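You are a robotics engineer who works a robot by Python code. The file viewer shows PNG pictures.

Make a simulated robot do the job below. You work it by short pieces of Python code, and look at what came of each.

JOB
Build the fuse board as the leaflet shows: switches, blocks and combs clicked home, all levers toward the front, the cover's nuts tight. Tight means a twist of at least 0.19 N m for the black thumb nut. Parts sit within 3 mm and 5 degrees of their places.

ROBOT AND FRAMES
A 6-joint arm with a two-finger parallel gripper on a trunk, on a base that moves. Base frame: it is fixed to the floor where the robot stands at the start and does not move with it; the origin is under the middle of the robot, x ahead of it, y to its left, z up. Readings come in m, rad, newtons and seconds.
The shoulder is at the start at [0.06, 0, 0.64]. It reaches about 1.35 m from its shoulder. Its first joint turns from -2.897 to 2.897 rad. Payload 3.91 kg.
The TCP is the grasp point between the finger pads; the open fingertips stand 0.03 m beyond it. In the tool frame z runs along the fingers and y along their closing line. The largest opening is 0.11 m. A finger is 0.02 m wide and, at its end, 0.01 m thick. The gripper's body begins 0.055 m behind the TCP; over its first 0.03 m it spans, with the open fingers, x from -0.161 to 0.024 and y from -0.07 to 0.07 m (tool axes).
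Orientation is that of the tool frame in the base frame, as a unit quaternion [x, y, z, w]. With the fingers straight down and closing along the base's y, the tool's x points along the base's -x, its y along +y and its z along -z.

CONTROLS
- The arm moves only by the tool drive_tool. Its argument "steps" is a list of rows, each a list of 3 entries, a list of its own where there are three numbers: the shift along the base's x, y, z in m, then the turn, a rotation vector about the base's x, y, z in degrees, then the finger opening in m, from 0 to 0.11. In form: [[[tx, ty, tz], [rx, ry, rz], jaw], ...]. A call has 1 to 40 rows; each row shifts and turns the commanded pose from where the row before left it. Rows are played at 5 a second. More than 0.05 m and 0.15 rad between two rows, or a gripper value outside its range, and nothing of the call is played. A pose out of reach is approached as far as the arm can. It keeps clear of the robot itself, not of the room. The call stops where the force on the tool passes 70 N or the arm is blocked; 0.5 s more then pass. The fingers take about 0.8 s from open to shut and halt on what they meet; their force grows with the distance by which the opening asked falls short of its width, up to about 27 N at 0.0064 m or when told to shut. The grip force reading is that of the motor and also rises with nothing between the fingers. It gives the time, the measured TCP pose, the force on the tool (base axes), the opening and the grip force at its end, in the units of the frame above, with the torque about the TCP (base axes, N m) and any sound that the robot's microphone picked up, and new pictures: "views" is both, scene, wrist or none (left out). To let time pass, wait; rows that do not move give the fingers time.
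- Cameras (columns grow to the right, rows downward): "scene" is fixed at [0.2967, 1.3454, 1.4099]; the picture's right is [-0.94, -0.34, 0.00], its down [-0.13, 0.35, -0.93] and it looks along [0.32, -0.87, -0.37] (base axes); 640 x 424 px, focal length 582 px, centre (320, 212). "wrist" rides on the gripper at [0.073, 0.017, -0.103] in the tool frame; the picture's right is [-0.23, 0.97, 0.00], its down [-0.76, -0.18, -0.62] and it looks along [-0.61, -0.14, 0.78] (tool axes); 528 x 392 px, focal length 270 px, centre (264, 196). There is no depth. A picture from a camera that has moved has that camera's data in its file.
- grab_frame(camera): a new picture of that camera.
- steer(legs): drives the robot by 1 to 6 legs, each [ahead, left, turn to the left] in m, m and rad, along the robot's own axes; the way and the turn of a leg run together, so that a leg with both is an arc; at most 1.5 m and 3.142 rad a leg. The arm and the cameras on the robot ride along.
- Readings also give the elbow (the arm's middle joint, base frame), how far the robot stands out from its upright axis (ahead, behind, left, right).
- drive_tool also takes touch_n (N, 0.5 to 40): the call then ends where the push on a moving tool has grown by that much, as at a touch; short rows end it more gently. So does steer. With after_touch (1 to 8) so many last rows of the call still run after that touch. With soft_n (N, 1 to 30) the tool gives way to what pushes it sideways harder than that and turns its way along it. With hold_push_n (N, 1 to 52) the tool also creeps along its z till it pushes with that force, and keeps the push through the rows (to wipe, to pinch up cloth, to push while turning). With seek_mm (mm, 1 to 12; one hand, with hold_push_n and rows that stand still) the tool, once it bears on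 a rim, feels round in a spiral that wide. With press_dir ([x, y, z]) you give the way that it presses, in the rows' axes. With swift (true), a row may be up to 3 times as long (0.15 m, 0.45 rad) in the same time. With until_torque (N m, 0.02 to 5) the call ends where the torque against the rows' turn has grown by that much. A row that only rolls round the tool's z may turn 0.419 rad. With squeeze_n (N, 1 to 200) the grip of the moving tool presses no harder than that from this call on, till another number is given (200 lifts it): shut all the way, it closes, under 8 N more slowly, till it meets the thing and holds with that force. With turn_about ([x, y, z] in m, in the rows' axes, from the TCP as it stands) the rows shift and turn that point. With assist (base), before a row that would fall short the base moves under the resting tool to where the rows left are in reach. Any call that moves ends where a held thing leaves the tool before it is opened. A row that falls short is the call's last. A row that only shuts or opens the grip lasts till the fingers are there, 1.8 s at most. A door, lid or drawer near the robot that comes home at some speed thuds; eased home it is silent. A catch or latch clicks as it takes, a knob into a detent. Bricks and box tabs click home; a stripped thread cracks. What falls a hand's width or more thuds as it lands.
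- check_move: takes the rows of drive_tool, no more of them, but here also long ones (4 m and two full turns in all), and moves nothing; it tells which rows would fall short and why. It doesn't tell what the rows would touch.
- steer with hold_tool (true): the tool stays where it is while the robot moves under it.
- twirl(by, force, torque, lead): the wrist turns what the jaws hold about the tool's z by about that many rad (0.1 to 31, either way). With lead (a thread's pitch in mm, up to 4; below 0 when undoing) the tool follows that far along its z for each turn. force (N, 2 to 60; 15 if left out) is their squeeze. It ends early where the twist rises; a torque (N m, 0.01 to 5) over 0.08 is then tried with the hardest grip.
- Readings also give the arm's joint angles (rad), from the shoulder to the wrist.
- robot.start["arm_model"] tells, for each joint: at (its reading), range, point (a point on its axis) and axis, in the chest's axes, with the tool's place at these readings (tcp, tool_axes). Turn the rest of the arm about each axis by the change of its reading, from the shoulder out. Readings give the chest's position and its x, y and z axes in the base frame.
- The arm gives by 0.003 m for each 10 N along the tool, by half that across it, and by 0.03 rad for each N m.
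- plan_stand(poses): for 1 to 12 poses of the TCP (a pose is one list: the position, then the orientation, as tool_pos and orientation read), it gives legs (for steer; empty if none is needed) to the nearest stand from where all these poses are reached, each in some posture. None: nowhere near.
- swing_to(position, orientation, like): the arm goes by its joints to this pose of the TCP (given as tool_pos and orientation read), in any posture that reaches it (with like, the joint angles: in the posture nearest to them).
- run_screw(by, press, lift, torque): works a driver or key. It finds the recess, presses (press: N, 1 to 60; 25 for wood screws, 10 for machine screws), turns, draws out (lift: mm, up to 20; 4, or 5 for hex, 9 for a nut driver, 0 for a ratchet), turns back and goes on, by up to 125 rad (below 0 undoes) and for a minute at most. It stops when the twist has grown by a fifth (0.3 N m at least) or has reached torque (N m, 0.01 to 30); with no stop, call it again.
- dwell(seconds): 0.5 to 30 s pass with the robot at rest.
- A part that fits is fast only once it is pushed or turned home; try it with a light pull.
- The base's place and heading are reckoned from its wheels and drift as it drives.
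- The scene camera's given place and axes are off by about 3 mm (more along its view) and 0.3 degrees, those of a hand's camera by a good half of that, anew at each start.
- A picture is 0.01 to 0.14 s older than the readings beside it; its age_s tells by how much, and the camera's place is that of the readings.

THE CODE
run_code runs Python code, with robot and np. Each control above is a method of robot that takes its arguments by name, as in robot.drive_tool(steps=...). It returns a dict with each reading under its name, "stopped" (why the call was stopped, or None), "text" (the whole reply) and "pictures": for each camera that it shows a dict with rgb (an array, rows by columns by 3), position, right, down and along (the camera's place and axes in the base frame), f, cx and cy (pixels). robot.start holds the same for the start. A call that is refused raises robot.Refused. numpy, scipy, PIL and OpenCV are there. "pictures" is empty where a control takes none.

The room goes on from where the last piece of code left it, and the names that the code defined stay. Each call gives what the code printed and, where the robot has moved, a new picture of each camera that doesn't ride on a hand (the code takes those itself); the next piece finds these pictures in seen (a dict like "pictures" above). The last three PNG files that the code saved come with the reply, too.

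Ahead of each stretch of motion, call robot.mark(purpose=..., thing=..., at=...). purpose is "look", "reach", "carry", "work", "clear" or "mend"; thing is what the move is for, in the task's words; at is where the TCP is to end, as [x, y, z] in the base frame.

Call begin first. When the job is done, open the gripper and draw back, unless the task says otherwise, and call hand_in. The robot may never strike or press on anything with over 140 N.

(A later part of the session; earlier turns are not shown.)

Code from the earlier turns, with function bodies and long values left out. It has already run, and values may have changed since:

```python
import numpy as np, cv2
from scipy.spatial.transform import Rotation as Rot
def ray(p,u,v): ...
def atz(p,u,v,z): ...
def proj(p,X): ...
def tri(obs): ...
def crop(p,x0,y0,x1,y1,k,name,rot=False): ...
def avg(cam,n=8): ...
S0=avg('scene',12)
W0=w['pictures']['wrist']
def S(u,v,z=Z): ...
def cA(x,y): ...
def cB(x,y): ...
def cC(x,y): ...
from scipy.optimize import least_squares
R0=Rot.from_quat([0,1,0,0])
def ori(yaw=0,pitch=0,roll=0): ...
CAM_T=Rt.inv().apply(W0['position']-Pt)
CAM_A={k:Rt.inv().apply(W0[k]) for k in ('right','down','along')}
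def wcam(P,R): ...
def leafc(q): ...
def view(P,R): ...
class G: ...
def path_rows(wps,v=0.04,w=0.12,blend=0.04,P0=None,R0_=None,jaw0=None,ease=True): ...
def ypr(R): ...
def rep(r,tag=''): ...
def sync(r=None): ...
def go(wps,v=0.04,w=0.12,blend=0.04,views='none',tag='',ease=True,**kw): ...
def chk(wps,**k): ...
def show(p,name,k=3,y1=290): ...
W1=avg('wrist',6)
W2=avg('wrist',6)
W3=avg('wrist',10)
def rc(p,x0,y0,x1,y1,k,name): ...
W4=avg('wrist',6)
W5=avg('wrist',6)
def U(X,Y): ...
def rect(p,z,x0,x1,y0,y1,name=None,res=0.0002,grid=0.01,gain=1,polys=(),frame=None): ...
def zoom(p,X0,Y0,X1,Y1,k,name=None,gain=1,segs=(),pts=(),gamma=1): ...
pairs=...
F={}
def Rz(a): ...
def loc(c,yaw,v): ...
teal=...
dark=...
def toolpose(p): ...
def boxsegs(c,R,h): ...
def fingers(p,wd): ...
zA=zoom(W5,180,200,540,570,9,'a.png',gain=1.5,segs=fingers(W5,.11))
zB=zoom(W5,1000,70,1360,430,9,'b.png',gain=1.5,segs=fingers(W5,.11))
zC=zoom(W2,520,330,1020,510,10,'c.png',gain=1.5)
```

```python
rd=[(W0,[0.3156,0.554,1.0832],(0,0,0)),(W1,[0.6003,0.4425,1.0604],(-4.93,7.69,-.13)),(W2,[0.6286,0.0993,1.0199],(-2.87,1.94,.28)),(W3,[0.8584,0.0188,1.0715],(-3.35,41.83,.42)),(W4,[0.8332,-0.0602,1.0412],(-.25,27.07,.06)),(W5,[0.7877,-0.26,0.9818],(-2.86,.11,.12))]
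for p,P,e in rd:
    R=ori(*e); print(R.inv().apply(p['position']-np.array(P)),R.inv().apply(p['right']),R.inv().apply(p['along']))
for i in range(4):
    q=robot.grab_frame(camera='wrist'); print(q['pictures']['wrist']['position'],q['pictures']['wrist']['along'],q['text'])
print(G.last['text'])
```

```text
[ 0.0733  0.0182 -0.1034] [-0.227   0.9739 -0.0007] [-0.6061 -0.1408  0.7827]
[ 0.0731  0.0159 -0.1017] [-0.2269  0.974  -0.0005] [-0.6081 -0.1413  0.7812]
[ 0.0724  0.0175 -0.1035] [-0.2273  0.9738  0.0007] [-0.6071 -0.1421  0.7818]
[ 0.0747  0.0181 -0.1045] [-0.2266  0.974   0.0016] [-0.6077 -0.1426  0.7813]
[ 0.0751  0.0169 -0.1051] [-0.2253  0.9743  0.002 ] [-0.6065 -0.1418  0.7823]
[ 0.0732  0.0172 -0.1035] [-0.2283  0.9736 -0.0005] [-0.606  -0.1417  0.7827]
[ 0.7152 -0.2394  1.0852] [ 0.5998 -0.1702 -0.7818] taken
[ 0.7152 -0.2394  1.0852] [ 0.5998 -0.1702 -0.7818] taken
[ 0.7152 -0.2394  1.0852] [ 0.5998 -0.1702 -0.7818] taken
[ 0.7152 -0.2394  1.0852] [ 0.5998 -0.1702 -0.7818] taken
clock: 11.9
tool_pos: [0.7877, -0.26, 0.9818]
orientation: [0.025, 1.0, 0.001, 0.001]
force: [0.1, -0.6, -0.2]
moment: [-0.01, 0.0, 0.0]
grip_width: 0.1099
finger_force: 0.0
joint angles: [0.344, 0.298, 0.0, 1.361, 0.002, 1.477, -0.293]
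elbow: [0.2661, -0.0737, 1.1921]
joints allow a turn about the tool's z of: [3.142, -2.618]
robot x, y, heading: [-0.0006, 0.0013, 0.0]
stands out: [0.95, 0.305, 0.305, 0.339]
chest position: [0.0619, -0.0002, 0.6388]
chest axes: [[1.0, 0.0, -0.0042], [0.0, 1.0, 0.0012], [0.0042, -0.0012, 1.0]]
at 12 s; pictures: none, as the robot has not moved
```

```python
CAM_T=np.array([.0732,.0161,-.1033])
rr=np.array([-.227,.9739,0.0]); al=np.array([-.6069,-.1417,.782]); al/=np.linalg.norm(al); rr-=al*(rr@al); rr/=np.linalg.norm(rr)
CAM_A={'right':rr,'along':al,'down':np.cross(al,rr)}
def snap(n=5):
    p=avg('wrist',n); p['P'],p['R']=toolpose(p); print('cam-derived',p['P'],ypr(p['R']).round(2),' cmd',G.P,ypr(G.R).round(2)); return p
def adopt(p): G.P=p['P'].copy(); G.R=p['R']
W5['P'],W5['R']=toolpose(W5); adopt(W5)
robot.mark(purpose='reach',thing='teal terminal block',at=[.8125,-.278,.864])
r=go([([.8125,-.278,.895],ori(4.5),.080)],v=.03)
W6=snap(); show(W6,'a.png')
zA=zoom(W6,480,240,1200,600,7,'b.png',gain=1.2,segs=boxsegs([.8123,-.2779,.835],Rz(4.46),[.009,.0355,.01]))
```

```text
t 13.3 pos [0.8135, -0.2788, 0.8936] ypr [ 4.24 -0.12 -0.11] F [-0.9, -0.1, -0.1] M [0.0, -0.01, 0.05] w 0.0798 gf 0.1 | stop: None | {"joints allow a turn about the tool's z of": [3.316, -2.443]}
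cam-derived [ 0.813  -0.2781  0.8938] [ 4.26 -0.21 -0.01]  cmd [ 0.8125 -0.278   0.895 ] [ 4.5 -0.   0. ]
at 13 s; pictures: scene, a.png, b.png
```

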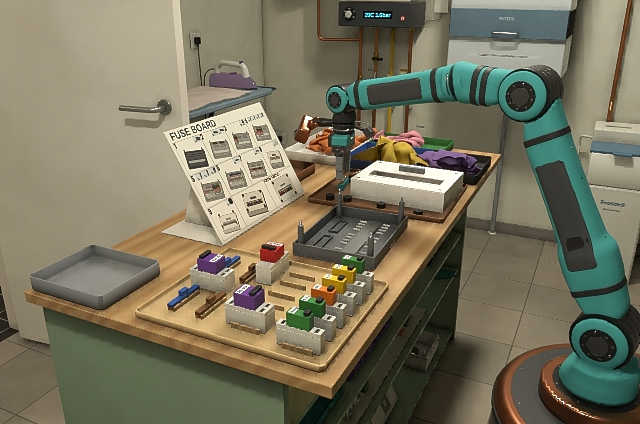

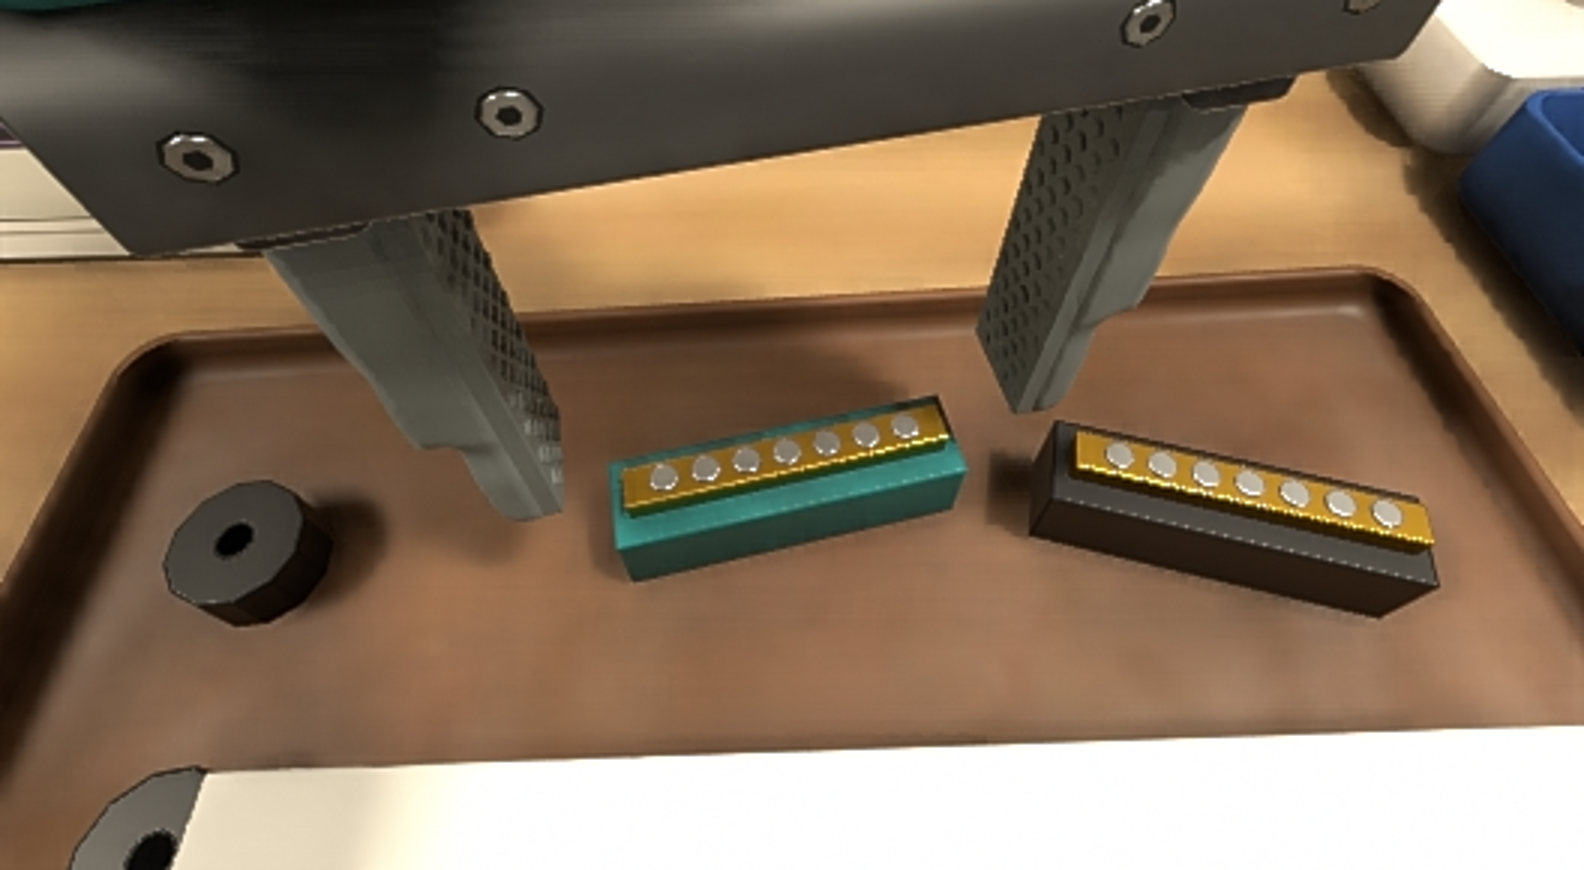

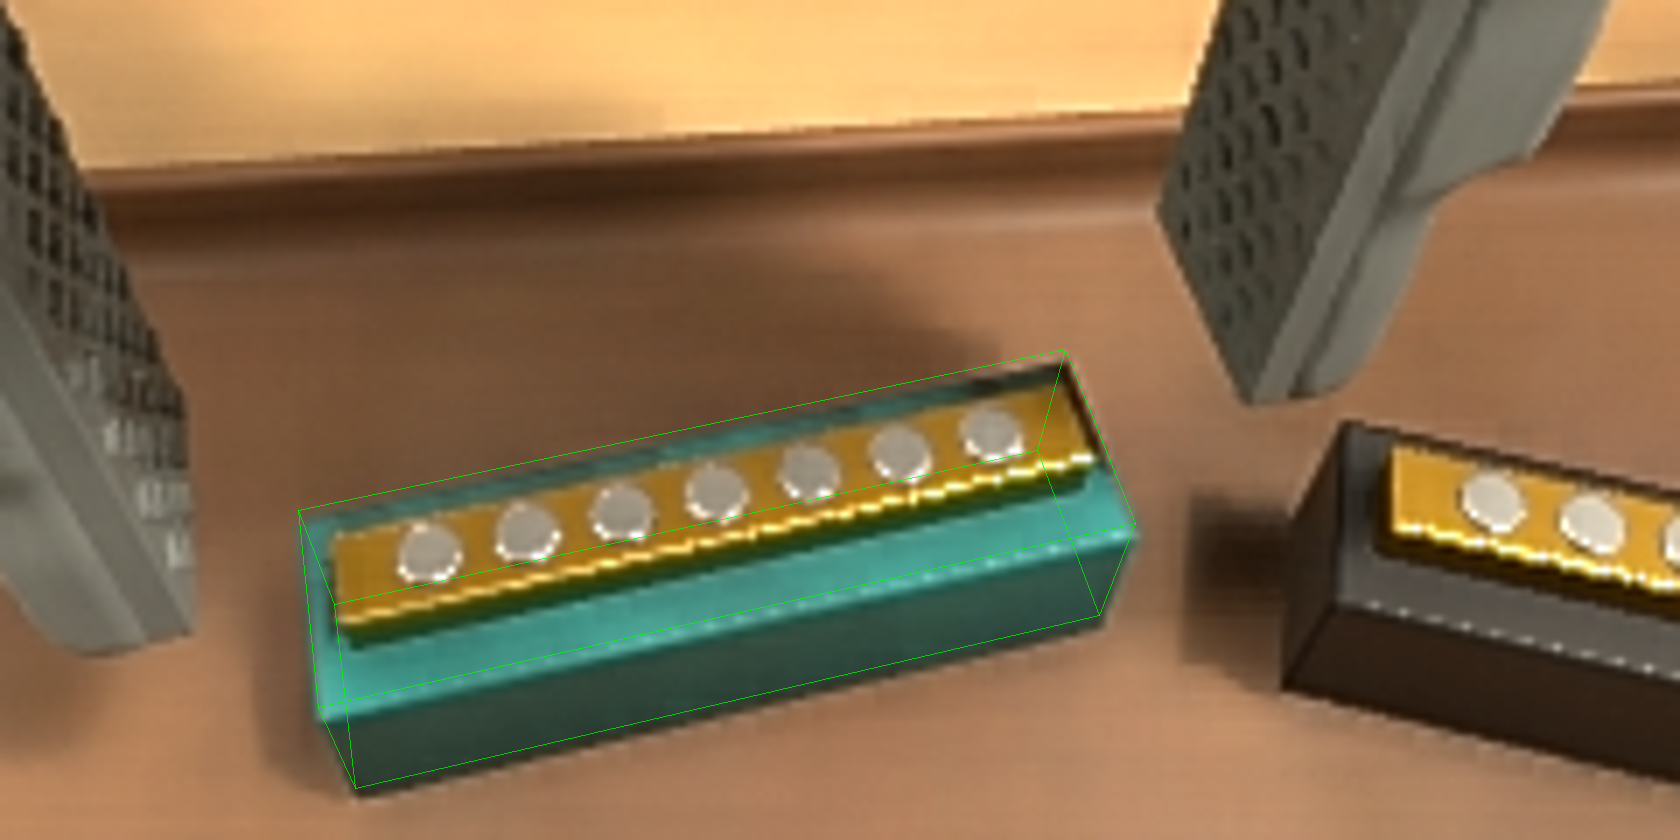

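```python
zW5=lambda x,y:(528-220-x/8,290-130-y/8)
teal6=[((1,1,1),zA(301,524)),((1,-1,1),zA(1066,361)),((-1,-1,1),zA(1138,535)),((-1,1,1),zA(319,719)),((-1,1,0),zA(357,799)),((-1,-1,0),zA(1100,627))]
dark6=[((1,1,1),zA(1346,420)),((-1,1,1),zA(1340,600)),((-1,1,0),zA(1281,689)),((-1,-1,1),U(1439,584)),((-1,-1,0),U(1381,617)),((1,-1,1),U(1421,497))]
def res(q):
    o=[]
    for p,ob,k in ((W5,[(a,zW5(*b)) for a,b in teal],0),(W5,[(a,zW5(*b)) for a,b in dark],3),(W6,teal6,0),(W6,dark6,3)):
        for (sx,sy,t),uv in ob: o+=list(proj(p,loc([q[k],q[k+1],q[9]],q[k+2],[sx*q[6]/2,sy*q[7]/2,t*q[8]]))-uv)
    return o
r=least_squares(res,[.81,-.28,0,.8,-.37,-20,.018,.07,.02,.824]); print(r.x,np.std(r.fun)); QB=r.x
print('nut1',tri([(W5,*U(462,595)),(W6,*U(233,539))]))
print('cover corner',tri([(W5,*U(557,716)),(W6,*U(206,772))]))
```

```text
[  0.8121  -0.278    4.4327   0.7918  -0.3658 -22.9438   0.018    0.0714   0.02     0.8236] 0.5255844861696248
nut1 (array([ 0.8178, -0.1647,  0.8356]), [0.0005642839626814141, 0.0005642839626814213])
cover corner (array([ 0.7653, -0.1983,  0.8816]), [0.0005956818122961628, 0.000595681812296305])
at 13 s; pictures: none, as the robot has not moved
```

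```python
def grip(j,tag='grip',**kw):
    r=robot.drive_tool(steps=[[[0,0,0],[0,0,0],j]],**kw); G.jaw=j; rep(r,tag); return r
adopt(W6)
r=go([([.8121,-.278,.862],ori(4.43),None)],v=.02)
r=grip(0)
W7=snap(); zA=zoom(W7,420,180,1200,600,6,'a.png',gain=1.2)
YB=-3.5
PR=np.array([.7249,.0327]); PL=np.array([.7311,.1366])
if .064<r['grip_width']<.074:
    robot.mark(purpose='carry',thing='teal terminal block',at=[.725,.033,.865])
    r=go([([.812,-.27,.94],None,None),([.76,-.08,.965],ori(-1),None),([.725,.033,.955],ori(YB),None),([PR[0],PR[1],.885],None,None)],blend=.035)
    W8=snap(); show(W8,'b.png'); zB=zoom(W8,420,180,1200,660,6,'c.png',gain=1.2)
```

```text
t 14.4 pos [0.8128, -0.2794, 0.862] ypr [ 4.24 -0.12 -0.11] F [0.2, 0.4, -0.5] M [-0.03, 0.0, 0.01] w 0.0798 gf 0.0 | stop: None | {"joints allow a turn about the tool's z of": [3.316, -2.443]}
grip t 15.5 pos [0.8128, -0.2796, 0.8623] ypr [ 4.36 -0.11  0.12] F [-0.5, -0.3, 0.4] M [0.01, 0.02, 0.0] w 0.0689 gf 26.6 | stop: None | {'mean force': [0.19, -0.06, -0.01], "joints allow a turn about the tool's z of": [3.316, -2.443]}
cam-derived [ 0.812  -0.2777  0.8618] [ 4.35 -0.06  0.13]  cmd [ 0.8121 -0.278   0.862 ] [ 4.43 -0.    0.  ]
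 t 19.6 pos [0.7254, 0.0314, 0.8861] ypr [-3.32  0.24 -0.34] F [0.3, 0.2, -0.3] M [-0.03, 0.01, 0.0] w 0.0689 gf 26.9 | stop: None | {"joints allow a turn about the tool's z of": [2.793, -2.967]}
cam-derived [0.7254 0.0345 0.8864] [-3.16  0.25 -0.28]  cmd [0.7249 0.0327 0.885 ] [-3.5 -0.   0. ]
at 20 s; pictures: scene, a.png, b.png, c.png
```

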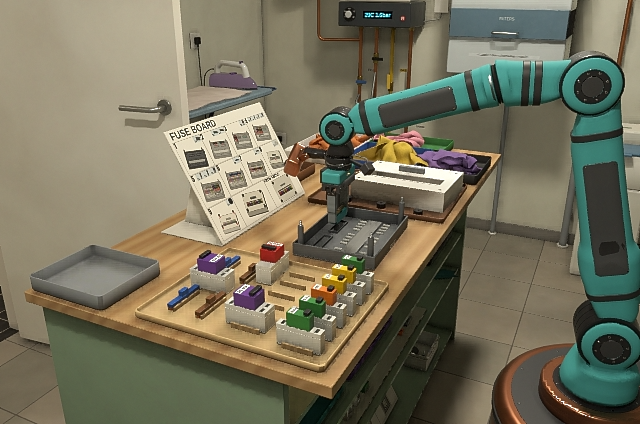

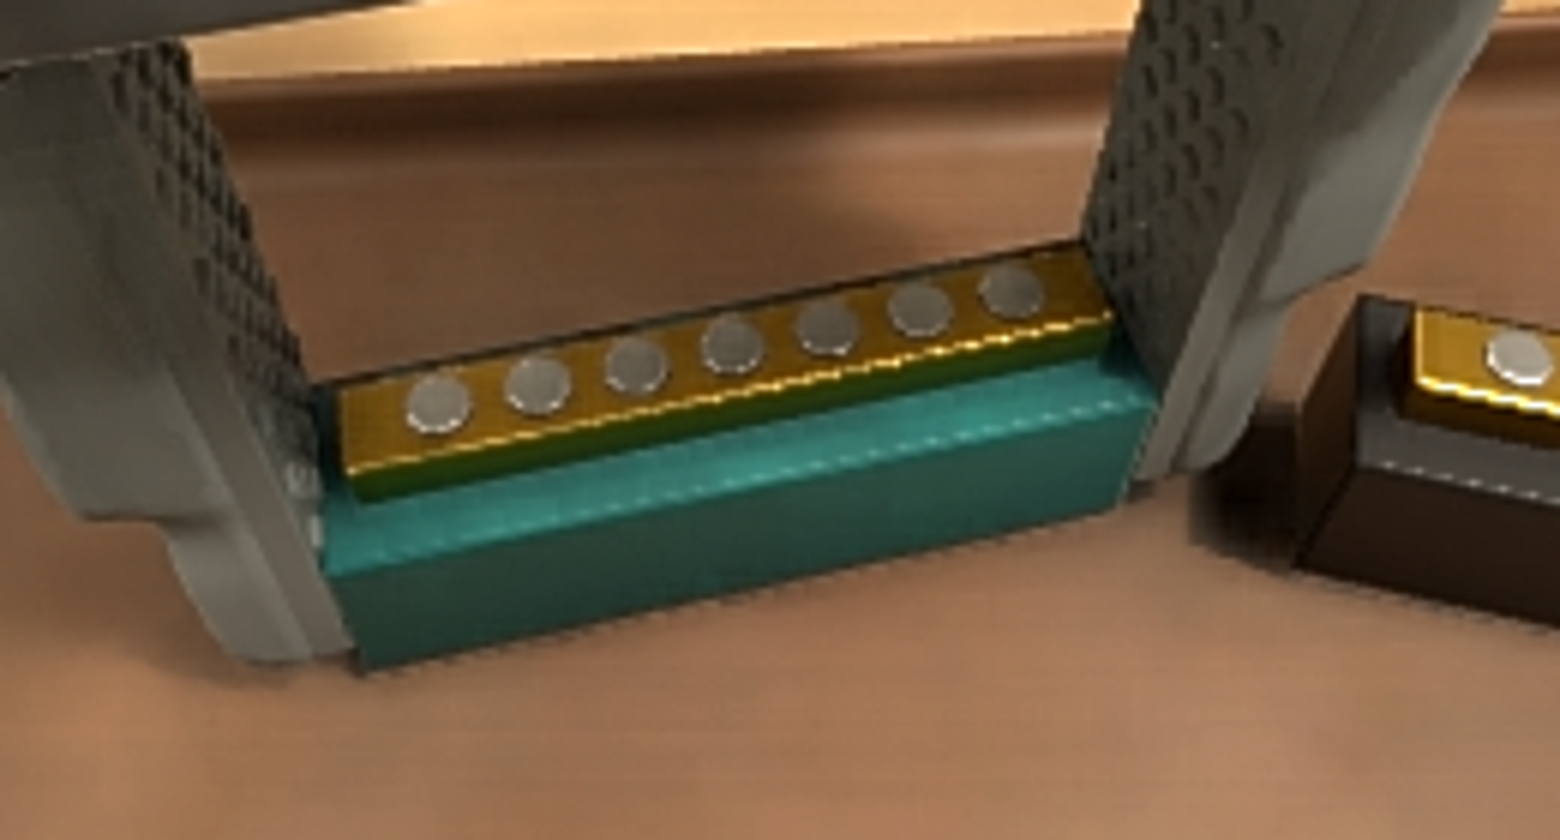

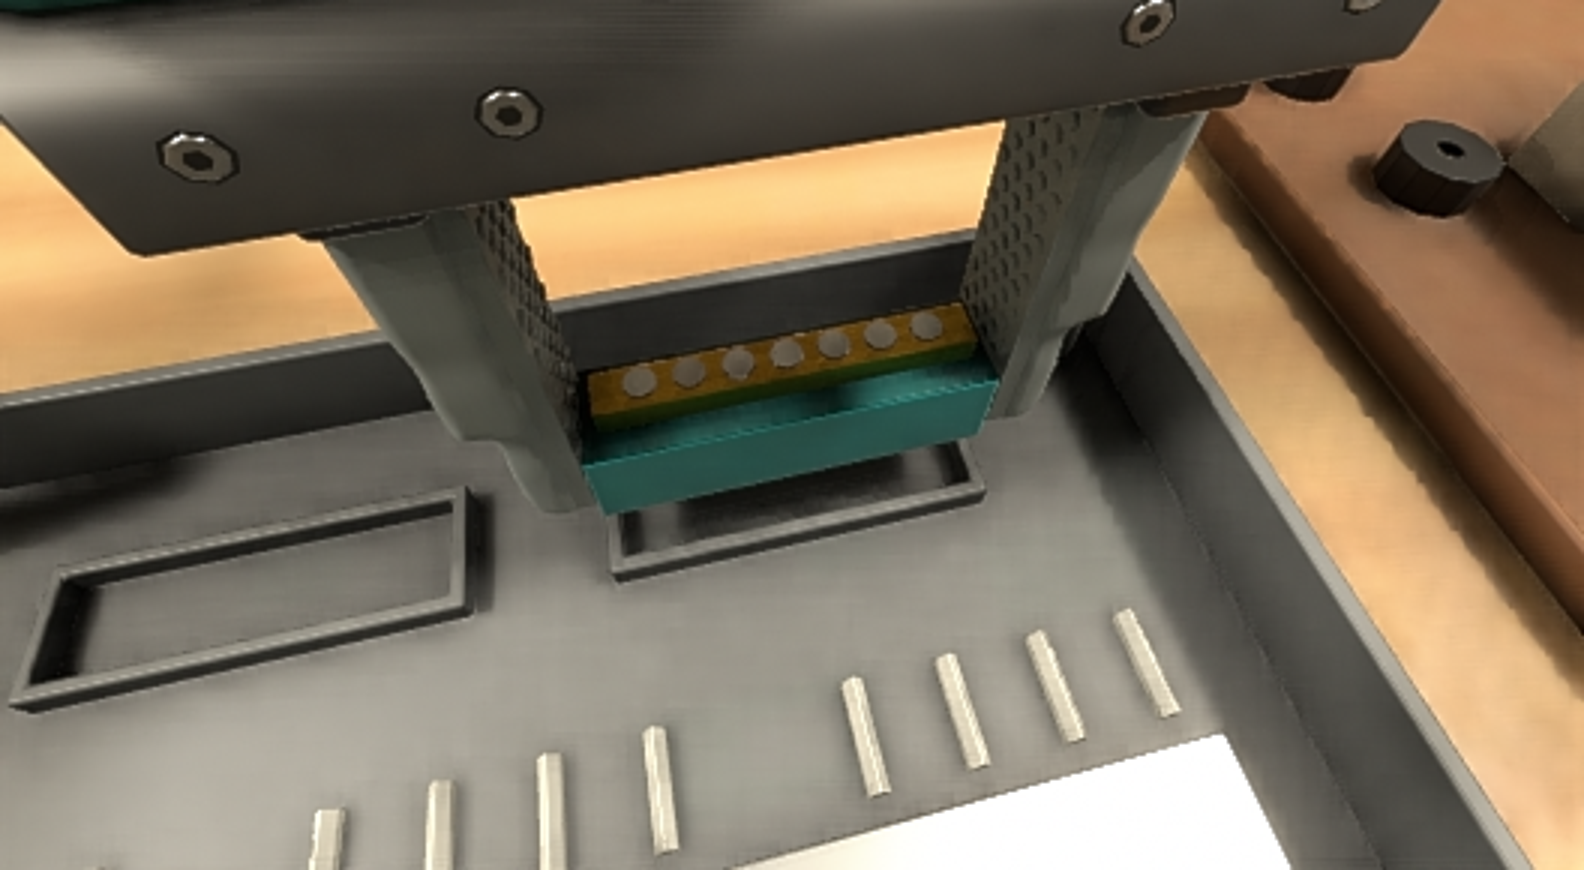

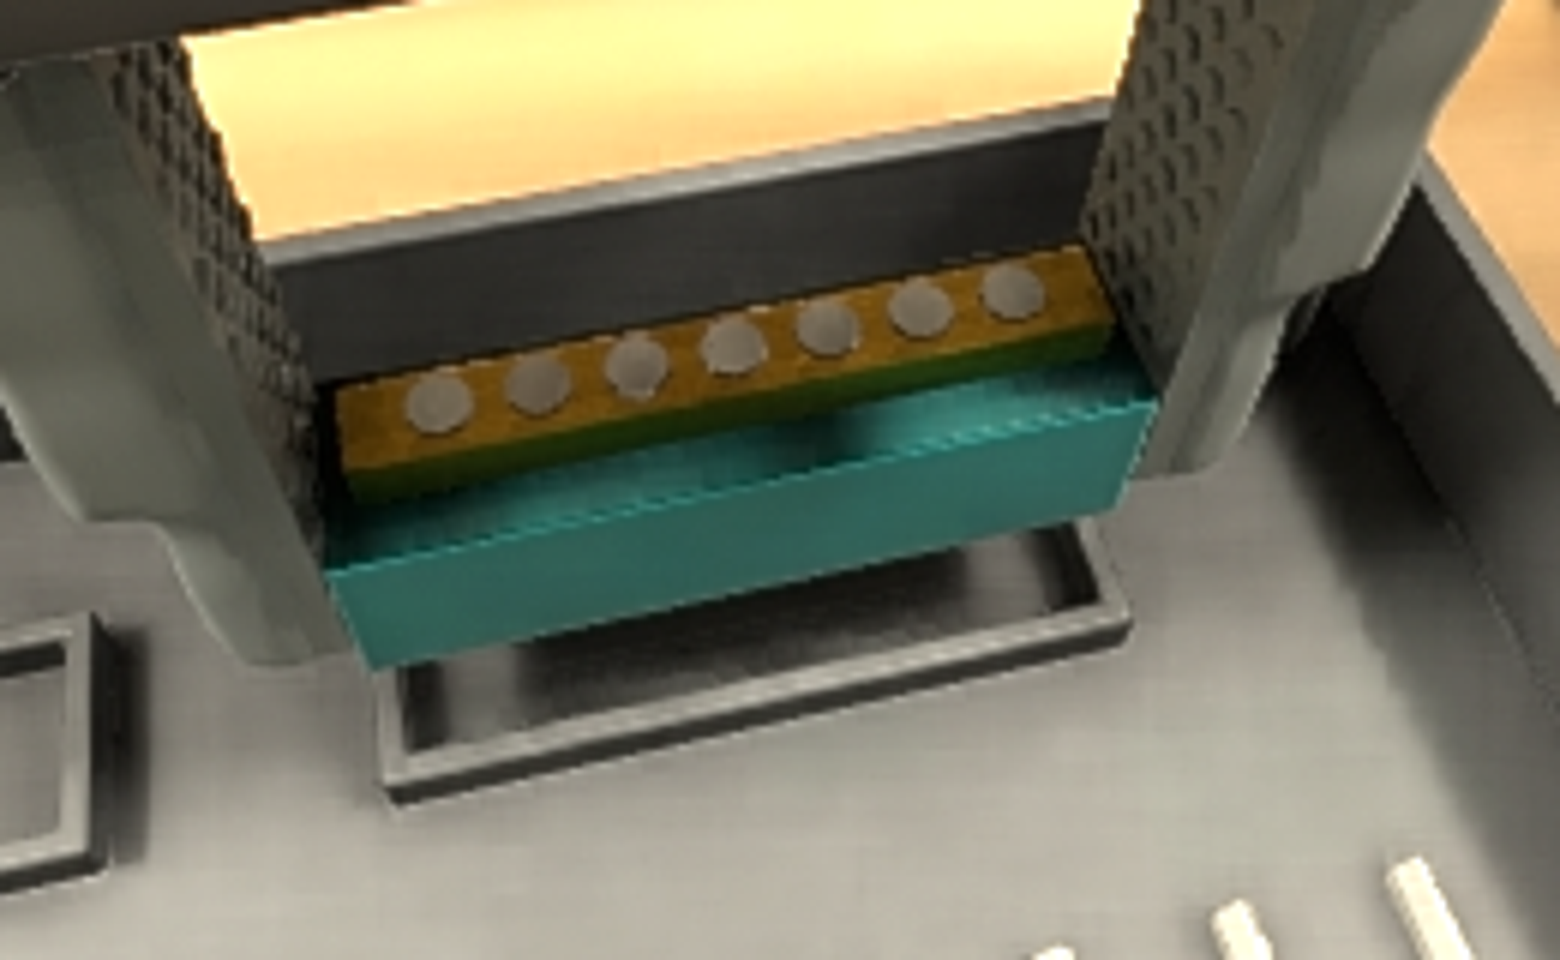

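```python
zW2=lambda x,y:(528-150-x/6,290-100-y/6)
zW1=lambda x,y:(528-370-x/7,290-30-y/7)
sg={'bl':(1,1),'br':(1,-1),'fr':(-1,-1),'fl':(-1,1)}
obs=[]
for k,(a,b) in pairs.items():
    if k[0]=='p': obs+=[(W2,k,zW2(*a)),(W1,k,zW1(*b))]
obs+=[(W8,'pR_fl',zB(385,787)),(W8,'pR_fr',zB(1131,613)),(W8,'pL_br',zB(92,611)),(W8,'pL_fr',zB(87,856)),(W8,'pL_bl',U(57,568)),(W8,'pL_fl',U(9,700))]
def pk(q,k): 
    s=sg[k[3:]]; return loc([q[0],q[1],q[2]],q[3],[s[0]*q[4]/2,(q[6] if k[1]=='L' else -q[6])+s[1]*q[5]/2,0])
r=least_squares(lambda q:np.concatenate([proj(p,pk(q,k))-uv for p,k,uv in obs]),[.728,.085,.831,-3.5,.024,.077,.052]); print(r.x,np.std(r.fun),r.fun[-12:]); QP=r.x
ob8=[o for o in obs if o[0] is W8]
r=least_squares(lambda q:np.concatenate([proj(p,pk(np.r_[q,QP[4:]],k))-uv for p,k,uv in ob8]),QP[:4]); print('W8 only',r.x,np.std(r.fun)); q8=r.x
print('pocket R',loc(q8[:3],q8[3],[0,-QP[6],0]))
bl=[((-1,1,1),zB(328,572)),((-1,1,0),zB(372,671)),((-1,-1,1),zB(1157,400)),((-1,-1,0),zB(1119,506))]
for L in (.0714,.072):
  def res(q): return np.concatenate([proj(W8,W8['P']+(W8['R']*R0.inv()).apply(loc(q[:3],q[3],[sx*.009,sy*L/2,t*.02])))-uv for (sx,sy,t),uv in bl])
  r=least_squares(res,[0,0,-.038,0]); print(L,r.x,np.std(r.fun),W8['P']+(W8['R']*R0.inv()).apply(r.x[:3]))
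```

```text
[ 0.7274  0.0855  0.8329 -3.4957  0.0241  0.0763  0.052 ] 0.5354771445340403 [-0.1331  0.7339 -0.1999 -0.9892 -0.255  -0.3729 -0.0649  1.3287 -0.0927 -0.0957 -0.7536 -1.0725]
W8 only [ 0.7274  0.0855  0.8331 -3.5481] 0.6279776785557614
pocket R [0.7242 0.0336 0.8331]
0.0714 [ 0.0001 -0.0002 -0.0372  0.1101] 0.21692200530682293 [0.7256 0.0341 0.8492]
0.072 [ 0.0006 -0.0003 -0.0383  0.1101] 0.18394327022308782 [0.7262 0.0339 0.8481]
at 20 s; pictures: none, as the robot has not moved
```

```python
def rep(r,tag=''):
    G.last=r
    print(tag,'t',r.get('clock'),'pos',r['tool_pos'],'ypr',ypr(Rot.from_quat(r['orientation'])).round(2),'F',r['force'],'M',r['moment'],'w',r['grip_width'],'gf',r['finger_force'],'| stop:',r['stopped'],'|',{k:v for k,v in r.items() if k not in ('clock','tool_pos','orientation','force','moment','grip_width','finger_force','stopped','text','pictures','joint angles','elbow','robot x, y, heading','stands out','chest position','chest axes') and not k.startswith('joints allow')})
adopt(W8)
tx,ty=W8['P'][0]-.0013,W8['P'][1]-.0004
robot.mark(purpose='work',thing='teal terminal block into the right pocket',at=[tx,ty,.865])
r=go([([tx,ty,.876],ori(-3.6),None),([tx,ty,.861],None,None)],v=.004,blend=.002,touch_n=6)
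W9=snap(); zB=zoom(W9,420,180,1200,660,6,'c.png',gain=1.2)
```

```text
t 21.6 pos [0.7244, 0.0304, 0.871] ypr [-3.78 -0.01  0.23] F [2.1, -1.5, 0.3] M [-0.08, -0.08, 0.06] w 0.0689 gf 27.4 | stop: stopped in row 8: the force on the tool changed by as much as was asked; the commanded pose now lies on the row's line, as far along as the tool got | {'stopped in row 8': "the force on the tool changed by as much as was asked; the commanded pose now lies on the row's line, as far along as the tool got"}
cam-derived [0.724  0.0317 0.8685] [-3.71  0.12  0.17]  cmd [0.7244 0.0304 0.871 ] [-3.78 -0.01  0.23]
at 22 s; pictures: scene, c.png
```

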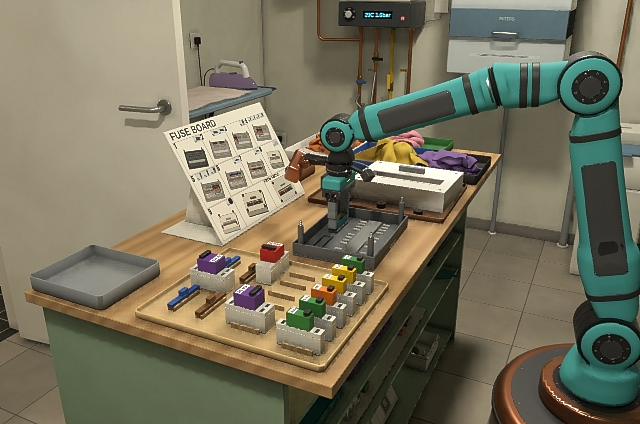

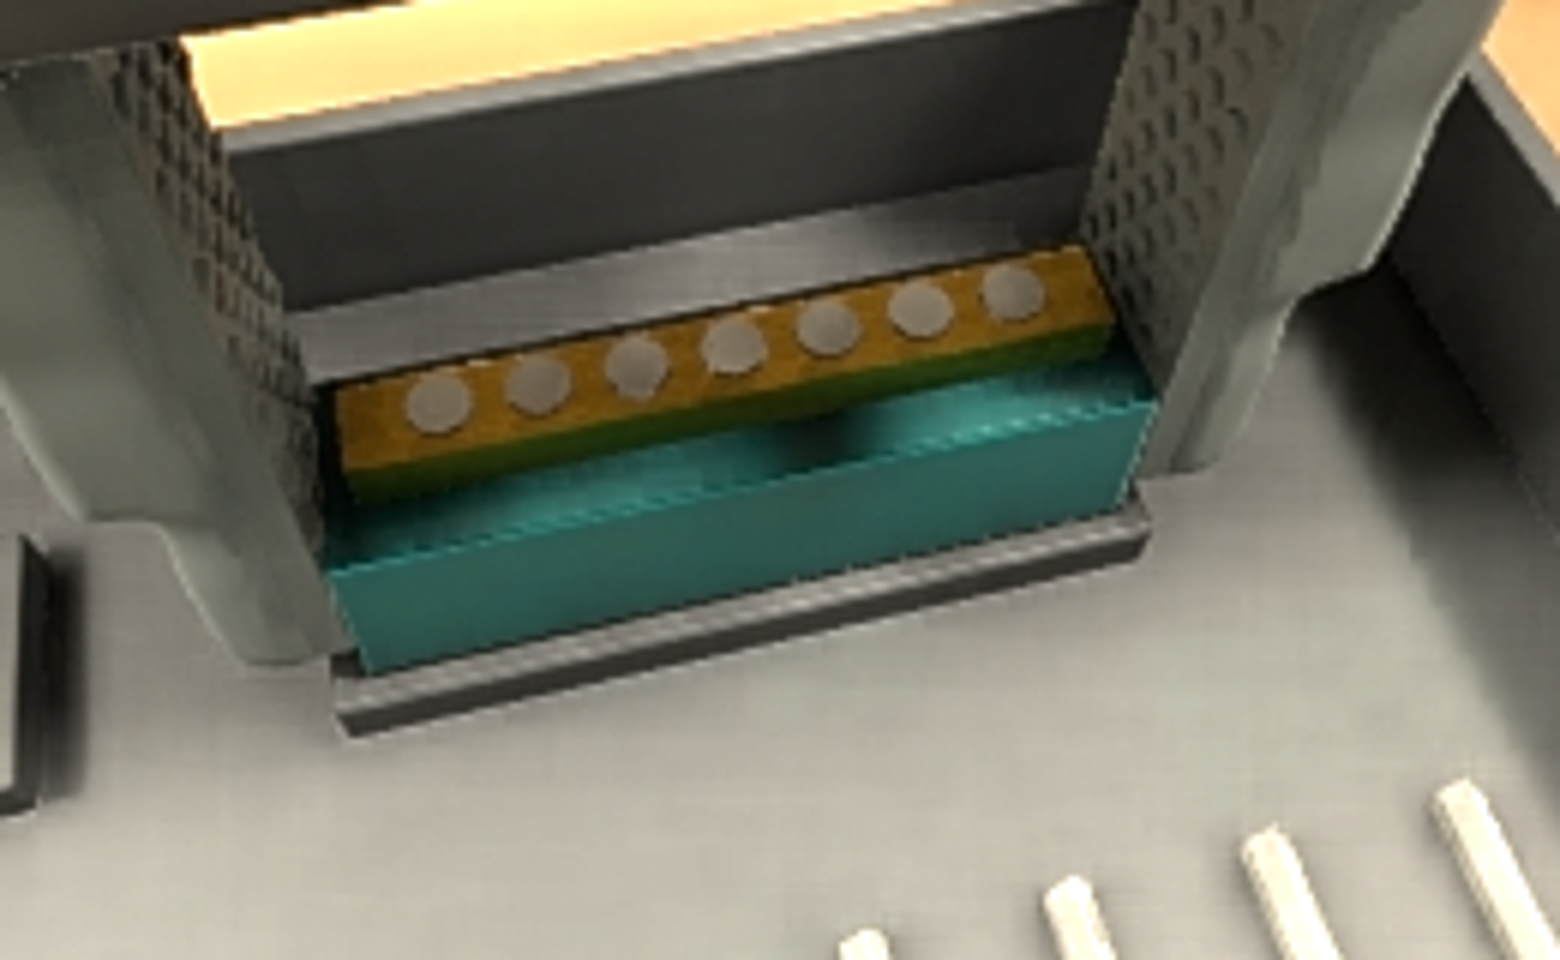

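```python
def push(n,rows=6,tag='push',**kw):
    r=robot.drive_tool(steps=[[[0,0,0],[0,0,0],G.jaw]]*rows,hold_push_n=n,**kw); sync(r); rep(r,tag); return r
r=push(20,6); print(r['text'])
W10=snap(); zB=zoom(W10,420,180,1200,660,6,'c.png',gain=1.2)
```

```text
push t 23.0 pos [0.7248, 0.0301, 0.8623] ypr [-3.55  0.23  0.01] F [6.4, -5.9, 21.6] M [-0.28, 0.01, -0.03] w 0.0689 gf 26.5 | stop: None | {'mean force': [5.94, -0.87, 9.18]}
clock: 23.0
tool_pos: [0.7248, 0.0301, 0.8623]
orientation: [0.031, 1.0, 0.0, 0.002]
force: [6.4, -5.9, 21.6]
mean force: [5.94, -0.87, 9.18]
moment: [-0.28, 0.01, -0.03]
grip_width: 0.0689
finger_force: 26.5
joint angles: [-0.047, 0.148, 0.0, 1.782, 0.0, 1.204, 0.11]
elbow: [0.1879, 0.0062, 1.2204]
joints allow a turn about the tool's z of: [2.793, -2.967]
robot x, y, heading: [-0.0006, 0.0013, 0.0]
stands out: [0.887, 0.305, 0.305, 0.305]
chest position: [0.0626, -0.0003, 0.6389]
chest axes: [[1.0, 0.0001, -0.003], [-0.0001, 1.0, -0.0001], [0.003, 0.0001, 1.0]]
cam-derived [0.7242 0.0311 0.8632] [-3.6   0.32  0.02]  cmd [0.7248 0.0301 0.8623] [-3.55  0.23  0.01]
at 23 s; pictures: scene, c.png
```

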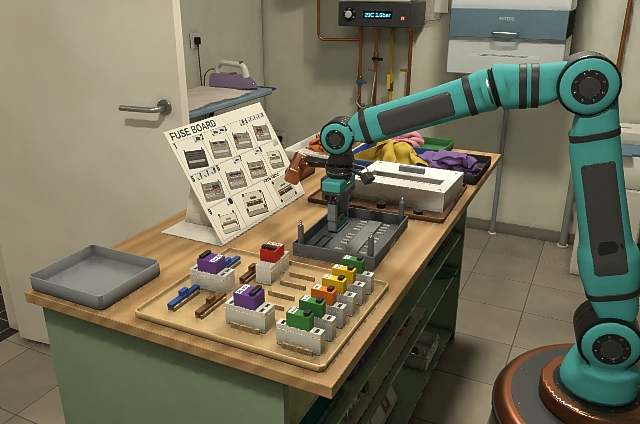

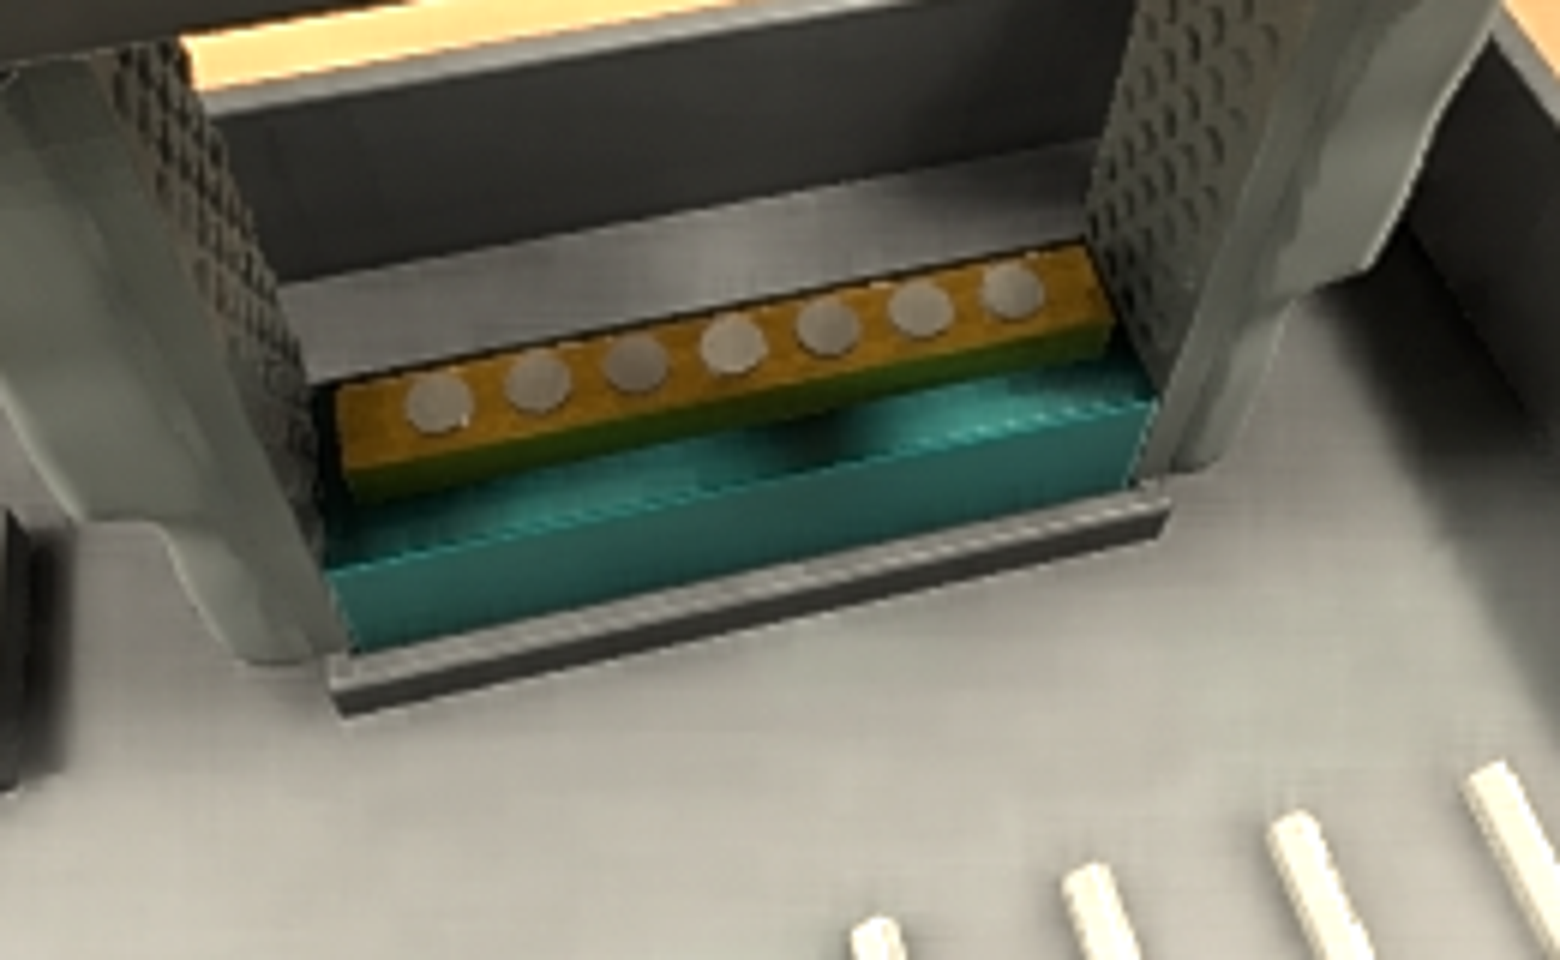

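```python
p=W10
for sc_L in (.0763,.077,.078):
    ob=[((-1,1,0),zB(331,690)),((-1,1,1),zB(343,717)),((-1,-1,0),zB(1170,507)),((-1,-1,1),zB(1160,536))]
    r=least_squares(lambda q:np.concatenate([proj(p,loc(q[:3],q[3],[sx*.012,sy*sc_L/2,-t*q[4]]))-uv for (sx,sy,t),uv in ob]),[.724,.033,.833,-3.5,.005]); print(sc_L,r.x,np.std(r.fun))
print('block bottom',p['P']+(p['R']*R0.inv()).apply([.0006,-.0003,-.0383]))
```

```text
0.0763 [ 0.7233  0.0312  0.833  -3.5629  0.0057] 0.12059935415455181
0.077 [ 0.7238  0.031   0.8317 -3.5629  0.0057] 0.12059935414474962
0.078 [ 0.7246  0.0308  0.83   -3.5629  0.0058] 0.12059935418693772
block bottom [0.725  0.0308 0.8249]
at 23 s; pictures: none, as the robot has not moved
```

```python
r=robot.drive_tool(steps=[[[.0008,-.0008,0],[0,0,0],0]]+[[[0,0,0],[0,0,0],0]]*4,hold_push_n=32); sync(r); rep(r); print(r['text'])
W11=snap(); zB=zoom(W11,420,180,1200,660,6,'c.png',gain=1.2)
```

```text
t 24.2 pos [0.7253, 0.0302, 0.8622] ypr [-3.67  0.11  0.  ] F [5.5, 1.2, 33.2] M [-1.31, 0.27, 0.12] w 0.0688 gf 26.5 | stop: None | {'mean force': [4.8, 2.22, 29.94]}
clock: 24.2
tool_pos: [0.7253, 0.0302, 0.8622]
orientation: [0.032, 0.999, 0.0, 0.001]
force: [5.5, 1.2, 33.2]
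mean force: [4.8, 2.22, 29.94]
moment: [-1.31, 0.27, 0.12]
grip_width: 0.0688
finger_force: 26.5
joint angles: [-0.045, 0.152, 0.0, 1.778, 0.002, 1.208, 0.108]
elbow: [0.1965, 0.0047, 1.2203]
joints allow a turn about the tool's z of: [2.793, -2.967]
robot x, y, heading: [-0.0006, 0.0013, 0.0]
stands out: [0.888, 0.305, 0.305, 0.305]
chest position: [0.0622, -0.0003, 0.6396]
chest axes: [[1.0, 0.0, -0.0021], [0.0, 1.0, -0.0003], [0.0021, 0.0003, 1.0]]
cam-derived [0.7246 0.032  0.863 ] [-3.65  0.13  0.11]  cmd [0.7253 0.0302 0.8622] [-3.67  0.11  0.  ]
at 24 s; pictures: scene, c.png
```

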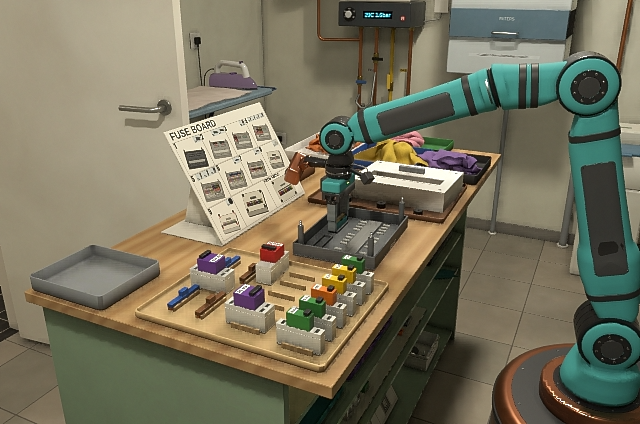

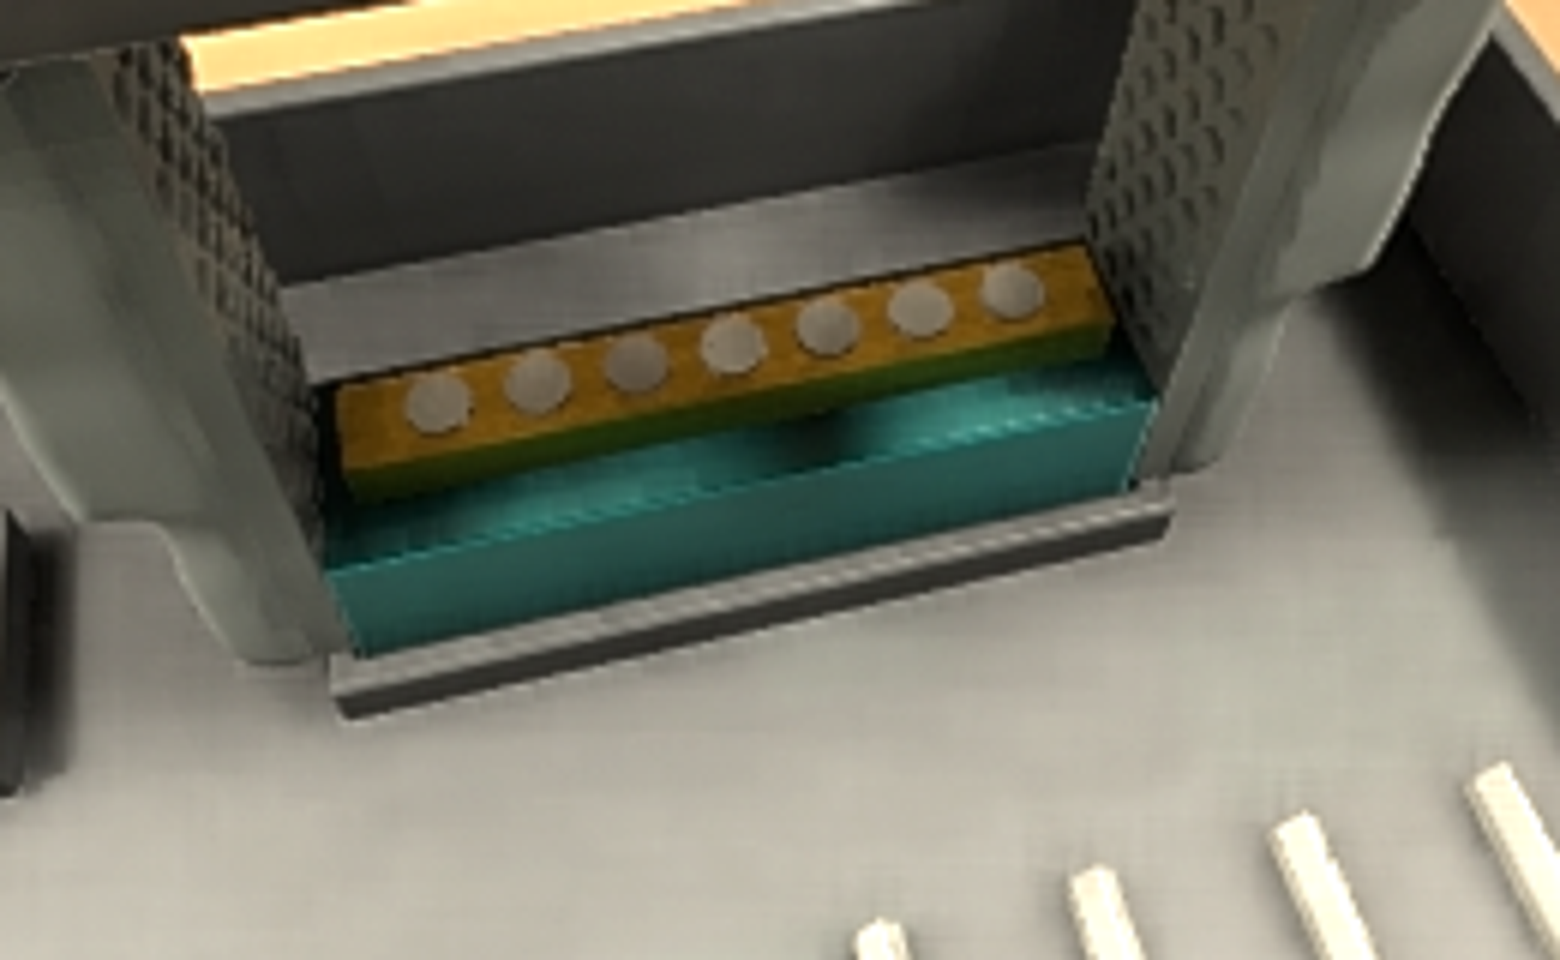

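```python
def step(d,rot=(0,0,0),n=1,j=None,tag='step',hold=0,**kw):
    j=G.jaw if j is None else j
    rows=[[(np.array(d)/n).tolist(),(np.array(rot)/n).tolist(),j]]*n+[[[0,0,0],[0,0,0],j]]*hold
    r=robot.drive_tool(steps=rows,**kw); G.jaw=j; sync(r); rep(r,tag); return r
r=step([0,0,.008],n=2)
```

```text
step t 24.9 pos [0.7253, 0.0313, 0.8625] ypr [-3.67 -0.11 -0.  ] F [3.0, 3.8, 12.2] M [0.23, 0.03, -0.04] w 0.0689 gf 27.0 | stop: None | {}
at 25 s; pictures: scene
```

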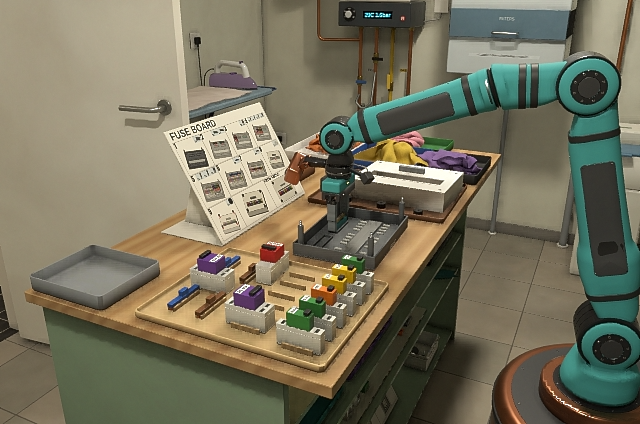

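```python
r=step([0,0,.0065],n=2,hold=2)
W12=snap(); zB=zoom(W12,420,180,1200,660,6,'c.png',gain=1.2)
```

```text
step t 25.8 pos [0.726, 0.0307, 0.8646] ypr [-3.55  0.22  0.24] F [3.8, 0.3, -0.4] M [0.02, -0.11, 0.06] w 0.0689 gf 27.0 | stop: None | {'mean force': [3.45, 0.46, -1.16]}
cam-derived [0.7235 0.0317 0.8651] [-3.7  0.2  0.3]  cmd [0.726  0.0307 0.8646] [-3.55  0.22  0.24]
at 26 s; pictures: scene, c.png
```

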